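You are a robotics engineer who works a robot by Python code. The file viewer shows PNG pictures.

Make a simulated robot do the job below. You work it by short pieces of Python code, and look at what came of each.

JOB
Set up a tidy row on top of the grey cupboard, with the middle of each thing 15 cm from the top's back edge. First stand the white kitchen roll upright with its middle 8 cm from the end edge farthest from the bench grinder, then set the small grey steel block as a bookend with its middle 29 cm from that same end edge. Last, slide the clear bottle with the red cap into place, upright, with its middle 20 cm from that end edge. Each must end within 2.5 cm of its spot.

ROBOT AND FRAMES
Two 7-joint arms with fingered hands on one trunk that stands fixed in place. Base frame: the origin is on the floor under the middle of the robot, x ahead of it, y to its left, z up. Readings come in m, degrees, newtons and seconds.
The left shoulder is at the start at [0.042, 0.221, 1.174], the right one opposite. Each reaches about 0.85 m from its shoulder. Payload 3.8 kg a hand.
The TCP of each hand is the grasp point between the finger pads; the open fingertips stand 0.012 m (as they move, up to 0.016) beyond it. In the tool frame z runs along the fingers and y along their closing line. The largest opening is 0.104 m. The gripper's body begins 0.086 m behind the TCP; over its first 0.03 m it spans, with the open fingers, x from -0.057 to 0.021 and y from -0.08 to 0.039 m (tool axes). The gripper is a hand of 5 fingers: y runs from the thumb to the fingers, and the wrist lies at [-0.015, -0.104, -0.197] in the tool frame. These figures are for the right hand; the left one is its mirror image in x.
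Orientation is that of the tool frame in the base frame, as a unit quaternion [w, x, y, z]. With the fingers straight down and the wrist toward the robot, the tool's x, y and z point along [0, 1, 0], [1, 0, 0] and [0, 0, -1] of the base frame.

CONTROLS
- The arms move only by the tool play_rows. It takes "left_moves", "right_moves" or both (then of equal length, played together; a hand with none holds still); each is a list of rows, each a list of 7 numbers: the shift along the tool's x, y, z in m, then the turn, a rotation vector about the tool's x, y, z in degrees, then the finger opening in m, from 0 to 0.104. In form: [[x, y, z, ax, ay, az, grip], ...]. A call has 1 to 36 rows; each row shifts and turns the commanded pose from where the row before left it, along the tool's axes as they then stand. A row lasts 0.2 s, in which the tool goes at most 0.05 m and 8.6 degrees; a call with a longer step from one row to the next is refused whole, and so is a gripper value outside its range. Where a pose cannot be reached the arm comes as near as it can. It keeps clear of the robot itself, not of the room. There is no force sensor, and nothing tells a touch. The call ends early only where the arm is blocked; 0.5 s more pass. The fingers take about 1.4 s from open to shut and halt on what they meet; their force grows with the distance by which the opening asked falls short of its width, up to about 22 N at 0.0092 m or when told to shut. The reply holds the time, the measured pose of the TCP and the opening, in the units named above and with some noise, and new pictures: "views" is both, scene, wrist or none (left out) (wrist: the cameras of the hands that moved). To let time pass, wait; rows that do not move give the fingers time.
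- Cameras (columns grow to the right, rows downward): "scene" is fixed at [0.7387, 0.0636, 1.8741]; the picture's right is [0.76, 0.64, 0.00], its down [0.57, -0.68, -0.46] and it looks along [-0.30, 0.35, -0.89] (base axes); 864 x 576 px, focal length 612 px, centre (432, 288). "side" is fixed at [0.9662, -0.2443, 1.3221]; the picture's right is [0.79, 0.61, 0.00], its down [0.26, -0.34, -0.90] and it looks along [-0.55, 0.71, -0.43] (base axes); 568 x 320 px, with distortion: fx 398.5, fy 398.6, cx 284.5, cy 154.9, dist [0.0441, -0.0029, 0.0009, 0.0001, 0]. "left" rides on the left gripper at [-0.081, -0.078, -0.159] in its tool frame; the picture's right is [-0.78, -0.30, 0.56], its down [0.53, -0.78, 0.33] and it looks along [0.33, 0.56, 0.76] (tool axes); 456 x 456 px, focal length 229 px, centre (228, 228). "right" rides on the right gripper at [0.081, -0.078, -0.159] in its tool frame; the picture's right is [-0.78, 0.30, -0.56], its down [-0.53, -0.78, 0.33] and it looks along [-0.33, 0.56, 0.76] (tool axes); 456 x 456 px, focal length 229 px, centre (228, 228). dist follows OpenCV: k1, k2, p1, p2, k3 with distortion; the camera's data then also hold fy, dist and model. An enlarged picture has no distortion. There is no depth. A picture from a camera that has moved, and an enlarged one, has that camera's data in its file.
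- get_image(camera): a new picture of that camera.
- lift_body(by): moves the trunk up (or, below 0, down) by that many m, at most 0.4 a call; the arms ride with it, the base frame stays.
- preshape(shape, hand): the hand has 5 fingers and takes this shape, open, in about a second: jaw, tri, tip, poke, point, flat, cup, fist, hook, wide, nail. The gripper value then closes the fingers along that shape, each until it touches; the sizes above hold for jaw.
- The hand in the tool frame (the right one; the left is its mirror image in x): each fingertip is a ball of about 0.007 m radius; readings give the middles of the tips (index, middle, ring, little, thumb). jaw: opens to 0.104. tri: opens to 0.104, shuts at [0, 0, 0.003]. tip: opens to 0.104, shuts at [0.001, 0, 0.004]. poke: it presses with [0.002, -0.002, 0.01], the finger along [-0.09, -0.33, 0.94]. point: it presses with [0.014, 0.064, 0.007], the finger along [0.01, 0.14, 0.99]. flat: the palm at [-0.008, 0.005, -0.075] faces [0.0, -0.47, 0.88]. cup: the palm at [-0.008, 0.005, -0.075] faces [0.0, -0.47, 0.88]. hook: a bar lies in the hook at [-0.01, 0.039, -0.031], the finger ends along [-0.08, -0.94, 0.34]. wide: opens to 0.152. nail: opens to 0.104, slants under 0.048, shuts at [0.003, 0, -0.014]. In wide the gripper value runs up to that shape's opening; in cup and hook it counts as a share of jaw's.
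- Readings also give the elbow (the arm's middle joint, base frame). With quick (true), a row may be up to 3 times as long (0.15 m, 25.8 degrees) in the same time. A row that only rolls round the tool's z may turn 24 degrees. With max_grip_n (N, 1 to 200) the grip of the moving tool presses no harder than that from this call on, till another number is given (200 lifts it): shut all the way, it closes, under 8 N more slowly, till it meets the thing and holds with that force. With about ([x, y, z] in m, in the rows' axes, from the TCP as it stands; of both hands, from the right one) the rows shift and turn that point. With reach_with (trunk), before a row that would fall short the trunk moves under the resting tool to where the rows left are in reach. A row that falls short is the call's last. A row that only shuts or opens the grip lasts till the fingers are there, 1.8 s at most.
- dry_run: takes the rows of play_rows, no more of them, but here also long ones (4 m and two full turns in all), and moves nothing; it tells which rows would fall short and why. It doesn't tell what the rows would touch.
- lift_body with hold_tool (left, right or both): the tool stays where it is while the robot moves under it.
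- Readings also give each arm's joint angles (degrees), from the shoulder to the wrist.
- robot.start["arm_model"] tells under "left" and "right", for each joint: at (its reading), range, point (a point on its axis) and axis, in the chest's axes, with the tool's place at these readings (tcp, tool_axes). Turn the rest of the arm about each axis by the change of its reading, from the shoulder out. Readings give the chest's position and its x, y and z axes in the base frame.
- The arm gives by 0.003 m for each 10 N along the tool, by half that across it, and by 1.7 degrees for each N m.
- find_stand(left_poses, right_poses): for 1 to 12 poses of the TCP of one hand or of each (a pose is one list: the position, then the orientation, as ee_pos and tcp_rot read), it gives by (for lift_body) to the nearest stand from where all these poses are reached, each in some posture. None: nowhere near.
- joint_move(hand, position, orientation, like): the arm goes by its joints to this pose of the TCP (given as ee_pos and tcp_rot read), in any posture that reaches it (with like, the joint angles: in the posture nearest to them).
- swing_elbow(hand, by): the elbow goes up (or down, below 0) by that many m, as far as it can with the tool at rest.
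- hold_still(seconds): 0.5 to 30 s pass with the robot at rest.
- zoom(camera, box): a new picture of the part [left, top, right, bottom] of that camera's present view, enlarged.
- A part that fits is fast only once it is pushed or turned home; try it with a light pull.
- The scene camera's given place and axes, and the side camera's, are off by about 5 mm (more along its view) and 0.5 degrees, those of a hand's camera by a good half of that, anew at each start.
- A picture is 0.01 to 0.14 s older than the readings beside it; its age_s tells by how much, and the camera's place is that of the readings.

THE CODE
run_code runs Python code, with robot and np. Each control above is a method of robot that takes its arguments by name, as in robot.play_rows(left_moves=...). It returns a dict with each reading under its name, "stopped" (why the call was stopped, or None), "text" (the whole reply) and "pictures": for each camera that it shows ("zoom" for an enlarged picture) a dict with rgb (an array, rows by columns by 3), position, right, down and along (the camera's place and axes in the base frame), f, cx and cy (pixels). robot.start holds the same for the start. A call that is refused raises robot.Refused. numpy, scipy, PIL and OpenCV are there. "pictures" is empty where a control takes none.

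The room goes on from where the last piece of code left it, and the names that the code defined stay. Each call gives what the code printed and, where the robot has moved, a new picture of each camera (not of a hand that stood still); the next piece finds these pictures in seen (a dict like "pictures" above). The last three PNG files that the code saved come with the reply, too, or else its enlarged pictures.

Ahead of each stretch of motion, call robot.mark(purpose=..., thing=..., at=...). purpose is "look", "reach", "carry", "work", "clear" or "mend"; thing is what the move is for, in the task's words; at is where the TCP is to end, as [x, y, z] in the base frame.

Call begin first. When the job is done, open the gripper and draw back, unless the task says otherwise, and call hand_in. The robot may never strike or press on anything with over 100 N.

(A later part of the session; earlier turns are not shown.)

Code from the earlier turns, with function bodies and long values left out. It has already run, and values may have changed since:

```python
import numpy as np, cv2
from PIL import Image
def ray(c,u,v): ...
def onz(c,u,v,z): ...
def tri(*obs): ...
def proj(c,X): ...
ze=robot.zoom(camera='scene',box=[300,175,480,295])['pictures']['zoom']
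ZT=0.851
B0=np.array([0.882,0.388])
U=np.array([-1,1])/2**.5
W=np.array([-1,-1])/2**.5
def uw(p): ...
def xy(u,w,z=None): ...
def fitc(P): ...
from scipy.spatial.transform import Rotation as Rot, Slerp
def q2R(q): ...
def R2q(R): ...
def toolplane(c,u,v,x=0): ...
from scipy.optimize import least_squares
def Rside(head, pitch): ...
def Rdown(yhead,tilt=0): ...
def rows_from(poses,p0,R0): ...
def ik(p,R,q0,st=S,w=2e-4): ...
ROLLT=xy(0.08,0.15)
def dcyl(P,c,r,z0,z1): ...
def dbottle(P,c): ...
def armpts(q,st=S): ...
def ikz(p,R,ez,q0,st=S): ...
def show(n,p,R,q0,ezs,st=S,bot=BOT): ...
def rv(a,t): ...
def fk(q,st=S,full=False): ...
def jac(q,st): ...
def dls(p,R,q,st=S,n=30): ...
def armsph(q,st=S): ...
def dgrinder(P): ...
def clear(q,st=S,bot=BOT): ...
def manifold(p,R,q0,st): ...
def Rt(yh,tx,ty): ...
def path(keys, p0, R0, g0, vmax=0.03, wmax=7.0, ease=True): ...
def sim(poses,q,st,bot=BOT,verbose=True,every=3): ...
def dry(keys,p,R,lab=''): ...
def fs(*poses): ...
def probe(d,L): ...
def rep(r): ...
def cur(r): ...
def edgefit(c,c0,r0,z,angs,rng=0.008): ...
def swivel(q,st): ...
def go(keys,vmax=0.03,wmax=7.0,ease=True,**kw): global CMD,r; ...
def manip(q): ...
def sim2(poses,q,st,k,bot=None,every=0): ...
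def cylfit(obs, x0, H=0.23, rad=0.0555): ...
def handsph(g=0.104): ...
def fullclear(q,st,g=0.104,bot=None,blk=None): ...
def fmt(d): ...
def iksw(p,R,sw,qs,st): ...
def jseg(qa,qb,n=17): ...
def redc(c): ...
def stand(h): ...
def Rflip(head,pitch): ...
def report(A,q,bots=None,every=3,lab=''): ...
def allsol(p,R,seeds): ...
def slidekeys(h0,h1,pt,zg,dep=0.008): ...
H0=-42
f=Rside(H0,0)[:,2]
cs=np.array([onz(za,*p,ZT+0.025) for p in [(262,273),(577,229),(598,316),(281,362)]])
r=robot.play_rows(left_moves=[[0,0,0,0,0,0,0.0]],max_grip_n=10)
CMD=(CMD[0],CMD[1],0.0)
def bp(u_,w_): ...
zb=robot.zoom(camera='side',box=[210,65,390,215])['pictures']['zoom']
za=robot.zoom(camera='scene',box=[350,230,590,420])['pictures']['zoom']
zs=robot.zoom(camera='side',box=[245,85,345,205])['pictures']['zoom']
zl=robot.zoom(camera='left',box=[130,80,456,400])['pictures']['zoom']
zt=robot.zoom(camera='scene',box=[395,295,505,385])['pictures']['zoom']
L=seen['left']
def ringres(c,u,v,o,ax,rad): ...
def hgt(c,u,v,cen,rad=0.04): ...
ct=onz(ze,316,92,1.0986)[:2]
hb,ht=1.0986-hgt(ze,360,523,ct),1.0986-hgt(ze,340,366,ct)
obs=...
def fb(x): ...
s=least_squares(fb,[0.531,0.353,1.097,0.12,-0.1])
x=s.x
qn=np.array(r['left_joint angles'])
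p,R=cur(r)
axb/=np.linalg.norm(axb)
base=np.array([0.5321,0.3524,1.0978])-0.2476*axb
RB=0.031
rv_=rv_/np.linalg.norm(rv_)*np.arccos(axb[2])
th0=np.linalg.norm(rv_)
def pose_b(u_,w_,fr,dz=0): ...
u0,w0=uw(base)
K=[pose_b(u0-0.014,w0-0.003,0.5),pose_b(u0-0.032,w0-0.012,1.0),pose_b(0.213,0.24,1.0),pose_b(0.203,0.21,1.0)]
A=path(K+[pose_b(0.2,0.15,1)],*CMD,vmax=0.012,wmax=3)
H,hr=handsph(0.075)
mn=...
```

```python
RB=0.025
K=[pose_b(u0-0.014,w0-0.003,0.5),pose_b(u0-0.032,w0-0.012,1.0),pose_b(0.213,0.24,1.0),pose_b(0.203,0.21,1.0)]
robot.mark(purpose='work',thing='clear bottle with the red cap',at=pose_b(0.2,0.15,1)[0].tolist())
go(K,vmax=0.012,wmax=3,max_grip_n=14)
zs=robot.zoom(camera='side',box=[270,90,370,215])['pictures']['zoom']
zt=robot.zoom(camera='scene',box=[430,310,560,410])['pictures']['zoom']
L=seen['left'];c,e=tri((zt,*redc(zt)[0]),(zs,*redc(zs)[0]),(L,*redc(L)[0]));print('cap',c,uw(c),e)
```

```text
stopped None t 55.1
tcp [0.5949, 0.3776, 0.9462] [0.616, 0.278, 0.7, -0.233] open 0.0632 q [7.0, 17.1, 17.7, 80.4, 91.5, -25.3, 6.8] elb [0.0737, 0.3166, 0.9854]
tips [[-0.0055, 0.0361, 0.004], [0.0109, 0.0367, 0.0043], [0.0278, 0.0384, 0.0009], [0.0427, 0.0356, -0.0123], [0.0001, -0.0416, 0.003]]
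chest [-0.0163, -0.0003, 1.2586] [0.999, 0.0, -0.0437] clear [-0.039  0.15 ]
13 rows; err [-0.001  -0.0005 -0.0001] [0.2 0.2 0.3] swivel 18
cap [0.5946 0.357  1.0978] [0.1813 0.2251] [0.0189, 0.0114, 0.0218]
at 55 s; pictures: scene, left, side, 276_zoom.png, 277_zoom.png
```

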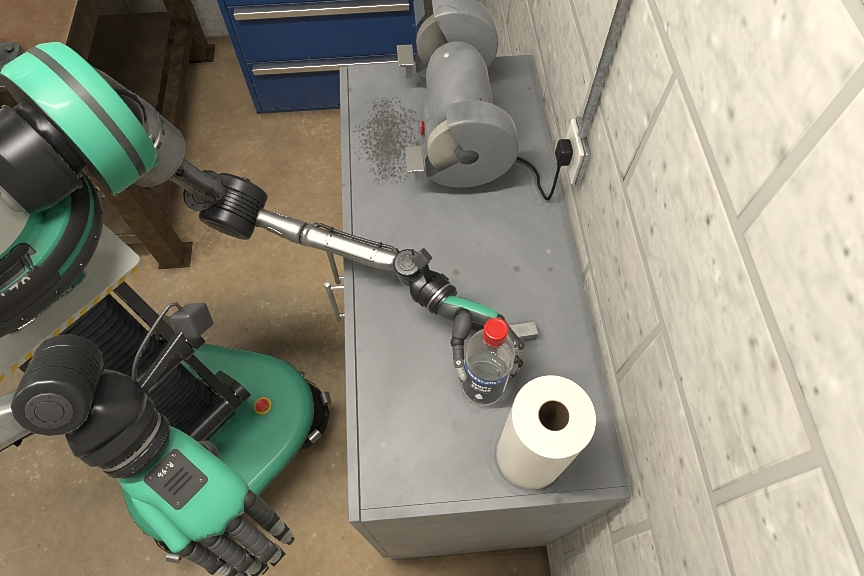

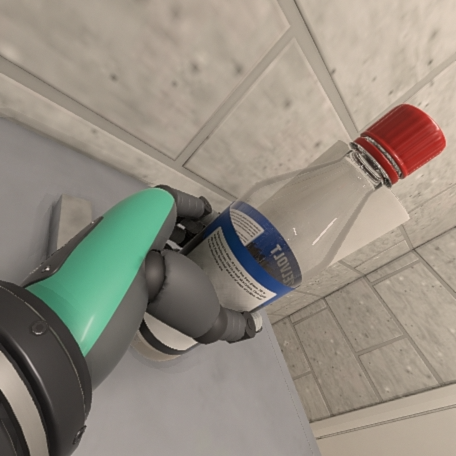

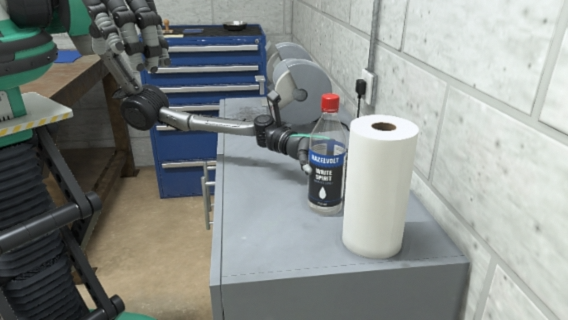

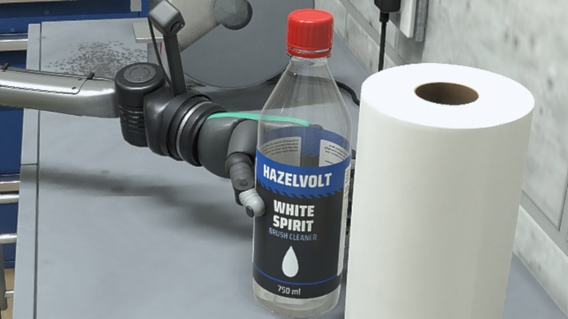

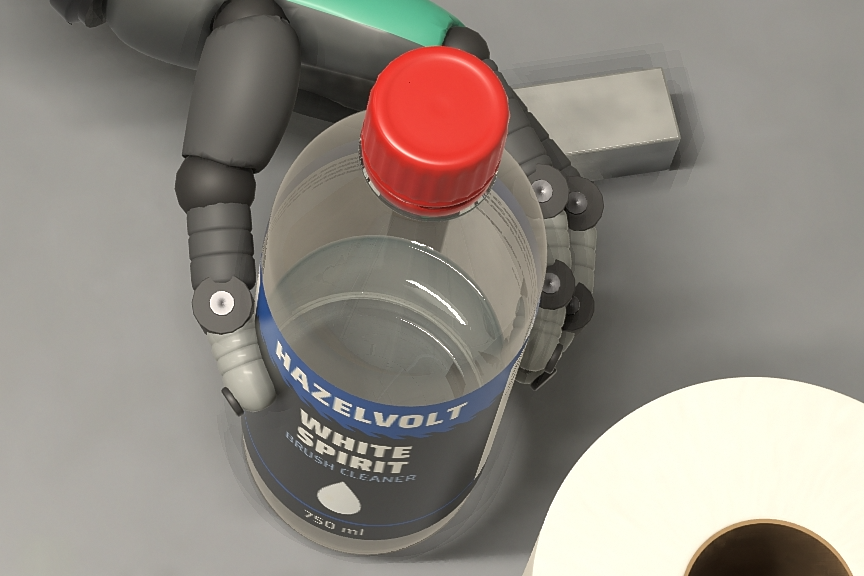

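```python
obs=[(zt,380,542,hb),(zt,290,515,hb),(zt,400,404,ht),(zt,300,362,ht),(zt,480,388,ht),(zs,295,298,hb),(zs,302,167.5,ht)]
def fb(x):
    ax=np.array([x[3],x[4],1.]);ax/=np.linalg.norm(ax);out=[ringres(c,u,v,x[:3]-h*ax,ax,0.04) for c,u,v,h in obs]
    for c,u,v in ((zt,438,110),(zs,311,15)):
        p,d=ray(c,u,v);out+=list(np.cross(x[:3]-p,d))
    return out
s=least_squares(fb,[0.59,0.38,1.097,0,0]);x=s.x;ax2=np.array([x[3],x[4],1.]);ax2/=np.linalg.norm(ax2);b2=x[:3]-0.2476*ax2
print(x,np.round(s.fun,4));print('tilt u,w',np.degrees([ax2[:2]@U,ax2[:2]@W]),'top',uw(x),'base',b2,uw(b2))
print(tri((zt,438,110),(zs,311,15)),uw(onz(zt,438,110,1.0986)))
```

```text
[0.5884 0.3838 1.0971 0.0214 0.009 ] [ 0.0015  0.0001 -0.0011 -0.0004 -0.001  -0.0009  0.0008 -0.0022  0.0018
  0.0011  0.0009 -0.0005 -0.0029]
tilt u,w [-0.5025 -1.2339] top [0.2046 0.2106] base [0.5831 0.3815 0.8496] [0.2068 0.2159]
(array([0.5892, 0.3827, 1.098 ]), [0.003, 0.003]) [0.2036 0.2138]
at 55 s; pictures: none, as the robot has not moved
```

```python
T3=CMD[0]+np.r_[-0.004*U-0.062*W,0];R3=CMD[1]
robot.mark(purpose='work',thing='clear bottle with the red cap',at=T3.tolist())
go([(T3,R3,0.0)],vmax=0.012)
zs=robot.zoom(camera='side',box=[290,85,390,210])['pictures']['zoom']
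zt=robot.zoom(camera='scene',box=[465,305,595,405])['pictures']['zoom']
```

```text
stopped None t 56.7
tcp [0.6413, 0.417, 0.946] [0.616, 0.275, 0.7, -0.234] open 0.0627 q [21.1, 19.4, 19.5, 61.6, 96.5, -30.9, -3.4] elb [0.1346, 0.3276, 1.0072]
tips [[-0.0055, 0.0361, 0.004], [0.0108, 0.0366, 0.0034], [0.0279, 0.0372, 0.0004], [0.042, 0.0351, -0.012], [-0.0005, -0.0424, 0.0026]]
chest [-0.0165, -0.0004, 1.2586] [0.999, 0.0, -0.0436] clear [-0.051  0.143]
7 rows; err [-0.0012 -0.0021 -0.0003] [0.1 0.1 0. ] swivel 13
at 57 s; pictures: scene, left, side, 281_zoom.png, 282_zoom.png
```

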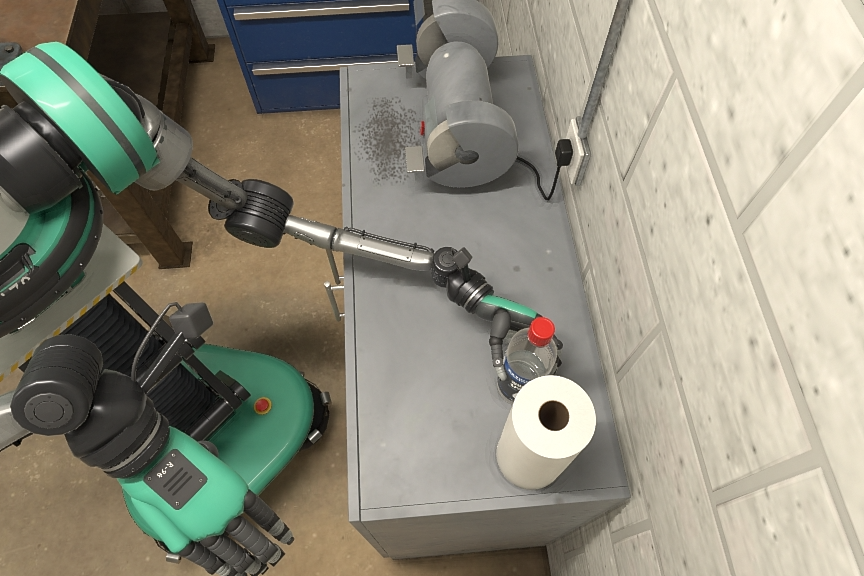

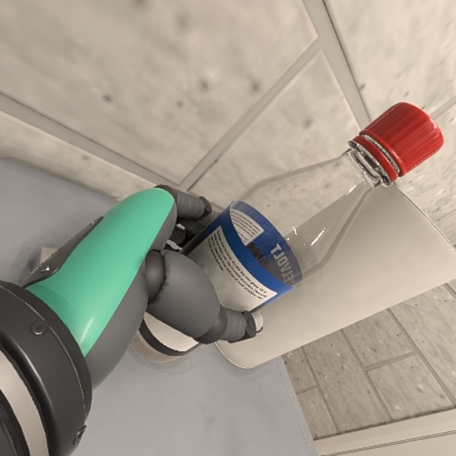

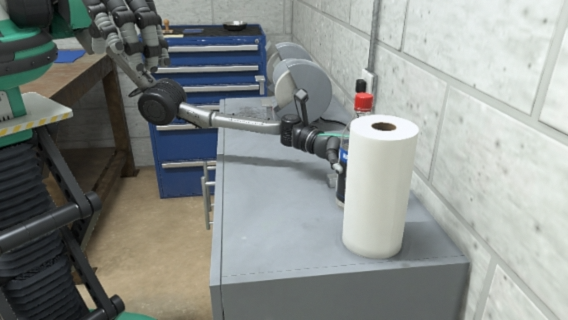

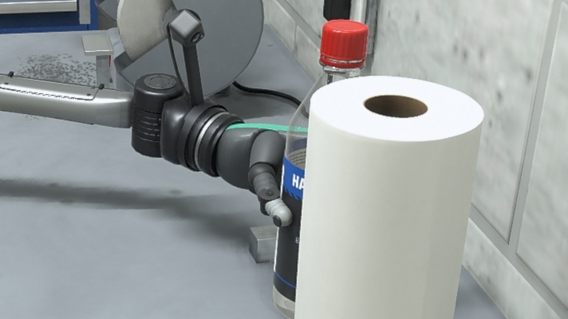

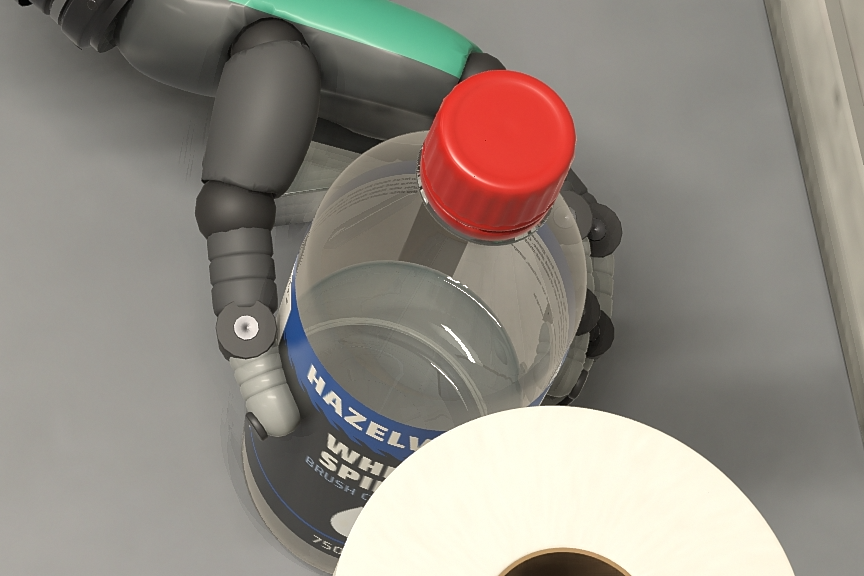

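```python
c,e=tri((zt,507,135),(zs,345,26));print('cap',c,uw(c),e,uw(onz(zt,507,135,1.0986)))
BOT=xy(0.2,0.152);st=r;qn=np.array(r['left_joint angles'])
K=[(T3-0.03*f+[0,0,0.012],R3,0.115),(T3-0.075*f+[0,0,0.04],R3,0.115),(xy(0.31,0.25,1.05),Rside(H0,15),0.115)]
A=path(K,T3,R3,0.115,vmax=0.025);report(A,qn,every=2)
if np.linalg.norm(uw(c)-[0.2,0.15])<0.01:
    robot.mark(purpose='clear',thing='clear bottle with the red cap',at=K[-1][0].tolist())
    r=robot.play_rows(left_moves=[[0,0,0,0,0,0,0.115]]);rep(r);CMD=(T3,R3,0.115)
    if r['left_opening']>0.105: go(K,vmax=0.025)
```

```text
cap [0.6376 0.4249 1.0979] [0.1988 0.1467] [0.0022, 0.0022] [0.1991 0.1491]
 11 rows err 0.0001 botA0.089 botH0.010 gr0.059 roll0.068 wall0.072 tab0.050 rh0.356 limit margin [ 47.  43. 115.  33.  67.  81. 124.] max dq 8.0
   0 [0.634 0.427 0.95 ] [ 19.  20.  20.  63.  97. -31.  -2.] [0.13 0.33 1.01] botA0.089 botH0.010 gr0.134 roll0.068 tab0.050
   2 [0.605 0.456 0.97 ] [ 14.  24.  22.  69.  97. -33.   4.] [0.1  0.35 1.01] botA0.126 botH0.024 gr0.101 roll0.105 tab0.070
   4 [0.573 0.469 0.996] [  7.  27.  24.  79.  95. -33.  13.] [0.07 0.37 1.01] botA0.160 botH0.047 gr0.080 roll0.139 tab0.096
   6 [0.536 0.463 1.021] [ -4.  31.  27.  92.  89. -31.  26.] [0.02 0.38 1.01] botA0.192 botH0.055 gr0.061 roll0.155 tab0.123
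   8 [0.501 0.444 1.042] [-15.  33.  30. 105.  79. -30.  41.] [-0.02  0.39  1.02] botA0.221 botH0.064 gr0.066 roll0.165 tab0.145
   10 [0.486 0.43  1.05 ] [-19.  33.  32. 111.  73. -31.  48.] [-0.04  0.39  1.03] botA0.233 botH0.070 gr0.079 roll0.168 tab0.154
   10 [0.486 0.43  1.05 ] [-19.  33.  32. 111.  73. -31.  48.] [-0.04  0.39  1.03] botA0.233 botH0.070 gr0.079 roll0.168 tab0.154
stopped None t 58.5
tcp [0.6429, 0.4182, 0.9455] [0.616, 0.276, 0.701, -0.232] open 0.1166 q [21.2, 19.3, 19.6, 61.4, 96.6, -30.9, -3.7] elb [0.1346, 0.3276, 1.0072]
tips [[-0.0069, 0.0643, 0.0004], [0.0108, 0.0649, 0.001], [0.0284, 0.0651, -0.0036], [0.0433, 0.0606, -0.0221], [0.0006, -0.0649, -0.0017]]
chest [-0.016, -0.0001, 1.2586] [0.999, 0.0, -0.044] clear [-0.05   0.144]
stopped None t 61.2
tcp [0.4853, 0.431, 1.0489] [0.57, 0.285, 0.74, -0.217] open 0.1166 q [-18.8, 32.6, 31.7, 111.5, 73.1, -30.7, 47.6] elb [-0.0399, 0.3919, 1.0276]
tips [[-0.0069, 0.0643, 0.0004], [0.0108, 0.0649, 0.001], [0.0284, 0.0651, -0.0036], [0.0419, 0.062, -0.0229], [0.0006, -0.0649, -0.0017]]
chest [-0.0162, -0.0001, 1.259] [0.999, 0.0, -0.0437] clear [-0.014  0.081]
11 rows; err [-0.0007  0.0006 -0.0011] [-0.1 -0.1  0.2] swivel 43
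at 61 s; pictures: scene, left, side
```

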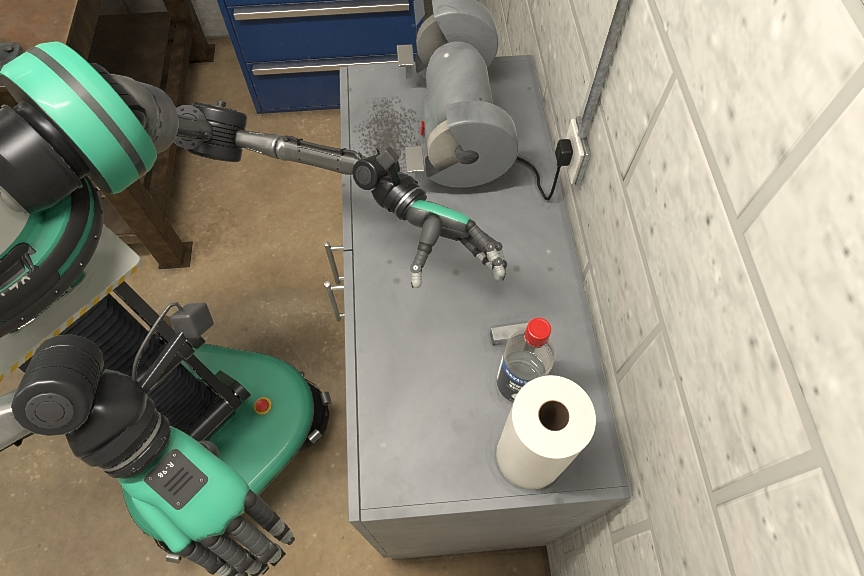

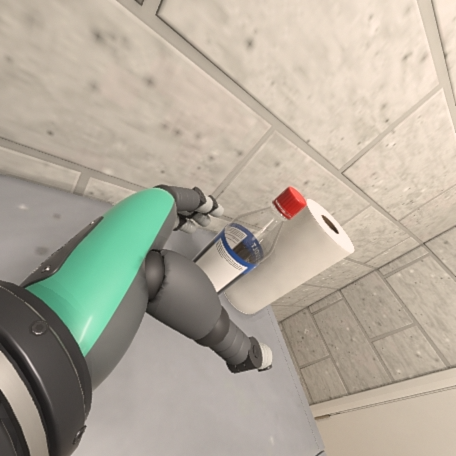

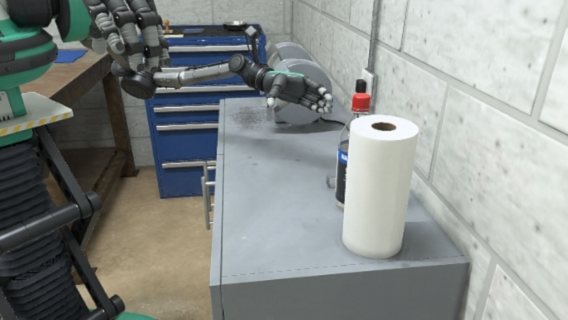

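```python
za=robot.zoom(camera='scene',box=[455,290,575,370])['pictures']['zoom']
zb=robot.zoom(camera='side',box=[260,60,500,290])['pictures']['zoom']
zt=robot.zoom(camera='scene',box=[420,300,690,540])['pictures']['zoom']
cc,rr,n=edgefit(zt,ROLLT,0.0555,1.081,np.arange(0,360,6));print('roll',uw(cc),rr)
print('bottle cap',uw(onz(za,*redc(za)[0],1.0857)),uw(tri((za,*redc(za)[0]),(zb,*redc(zb)[0]))[0]),tri((za,*redc(za)[0]),(zb,*redc(zb)[0])))
im=za['rgb'].copy()
for c in cs:
    u,v=proj(za,c);cv2.circle(im,(int(round(u)),int(round(v))),3,(0,255,0),-1)
Image.fromarray(im).save('f1.png');Image.fromarray(zb['rgb']).save('f2.png');Image.fromarray(zt['rgb']).save('f3.png')
```

```text
roll [0.0819 0.1526] 0.0557
bottle cap [0.2    0.1543] [0.199  0.1524] (array([0.6336, 0.421 , 1.0867]), [0.0022, 0.0022])
at 61 s; pictures: f1.png, f2.png, f3.png
```

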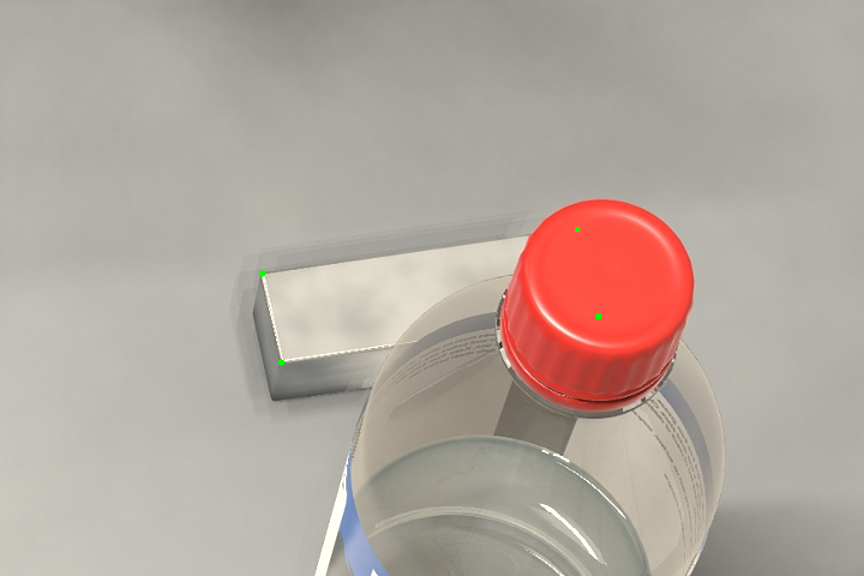

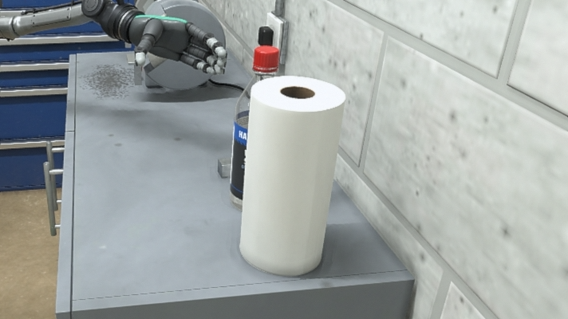

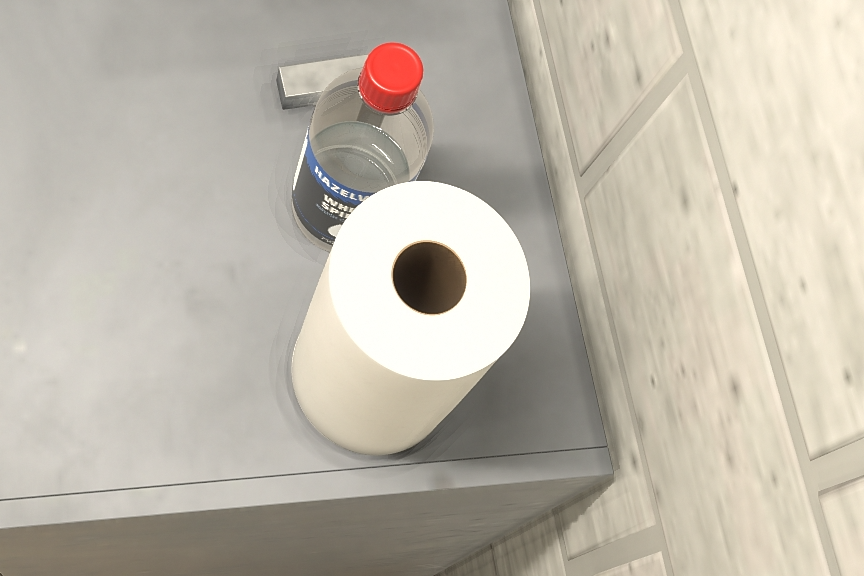

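Request:
hand_in()

```text
Handed in.
```

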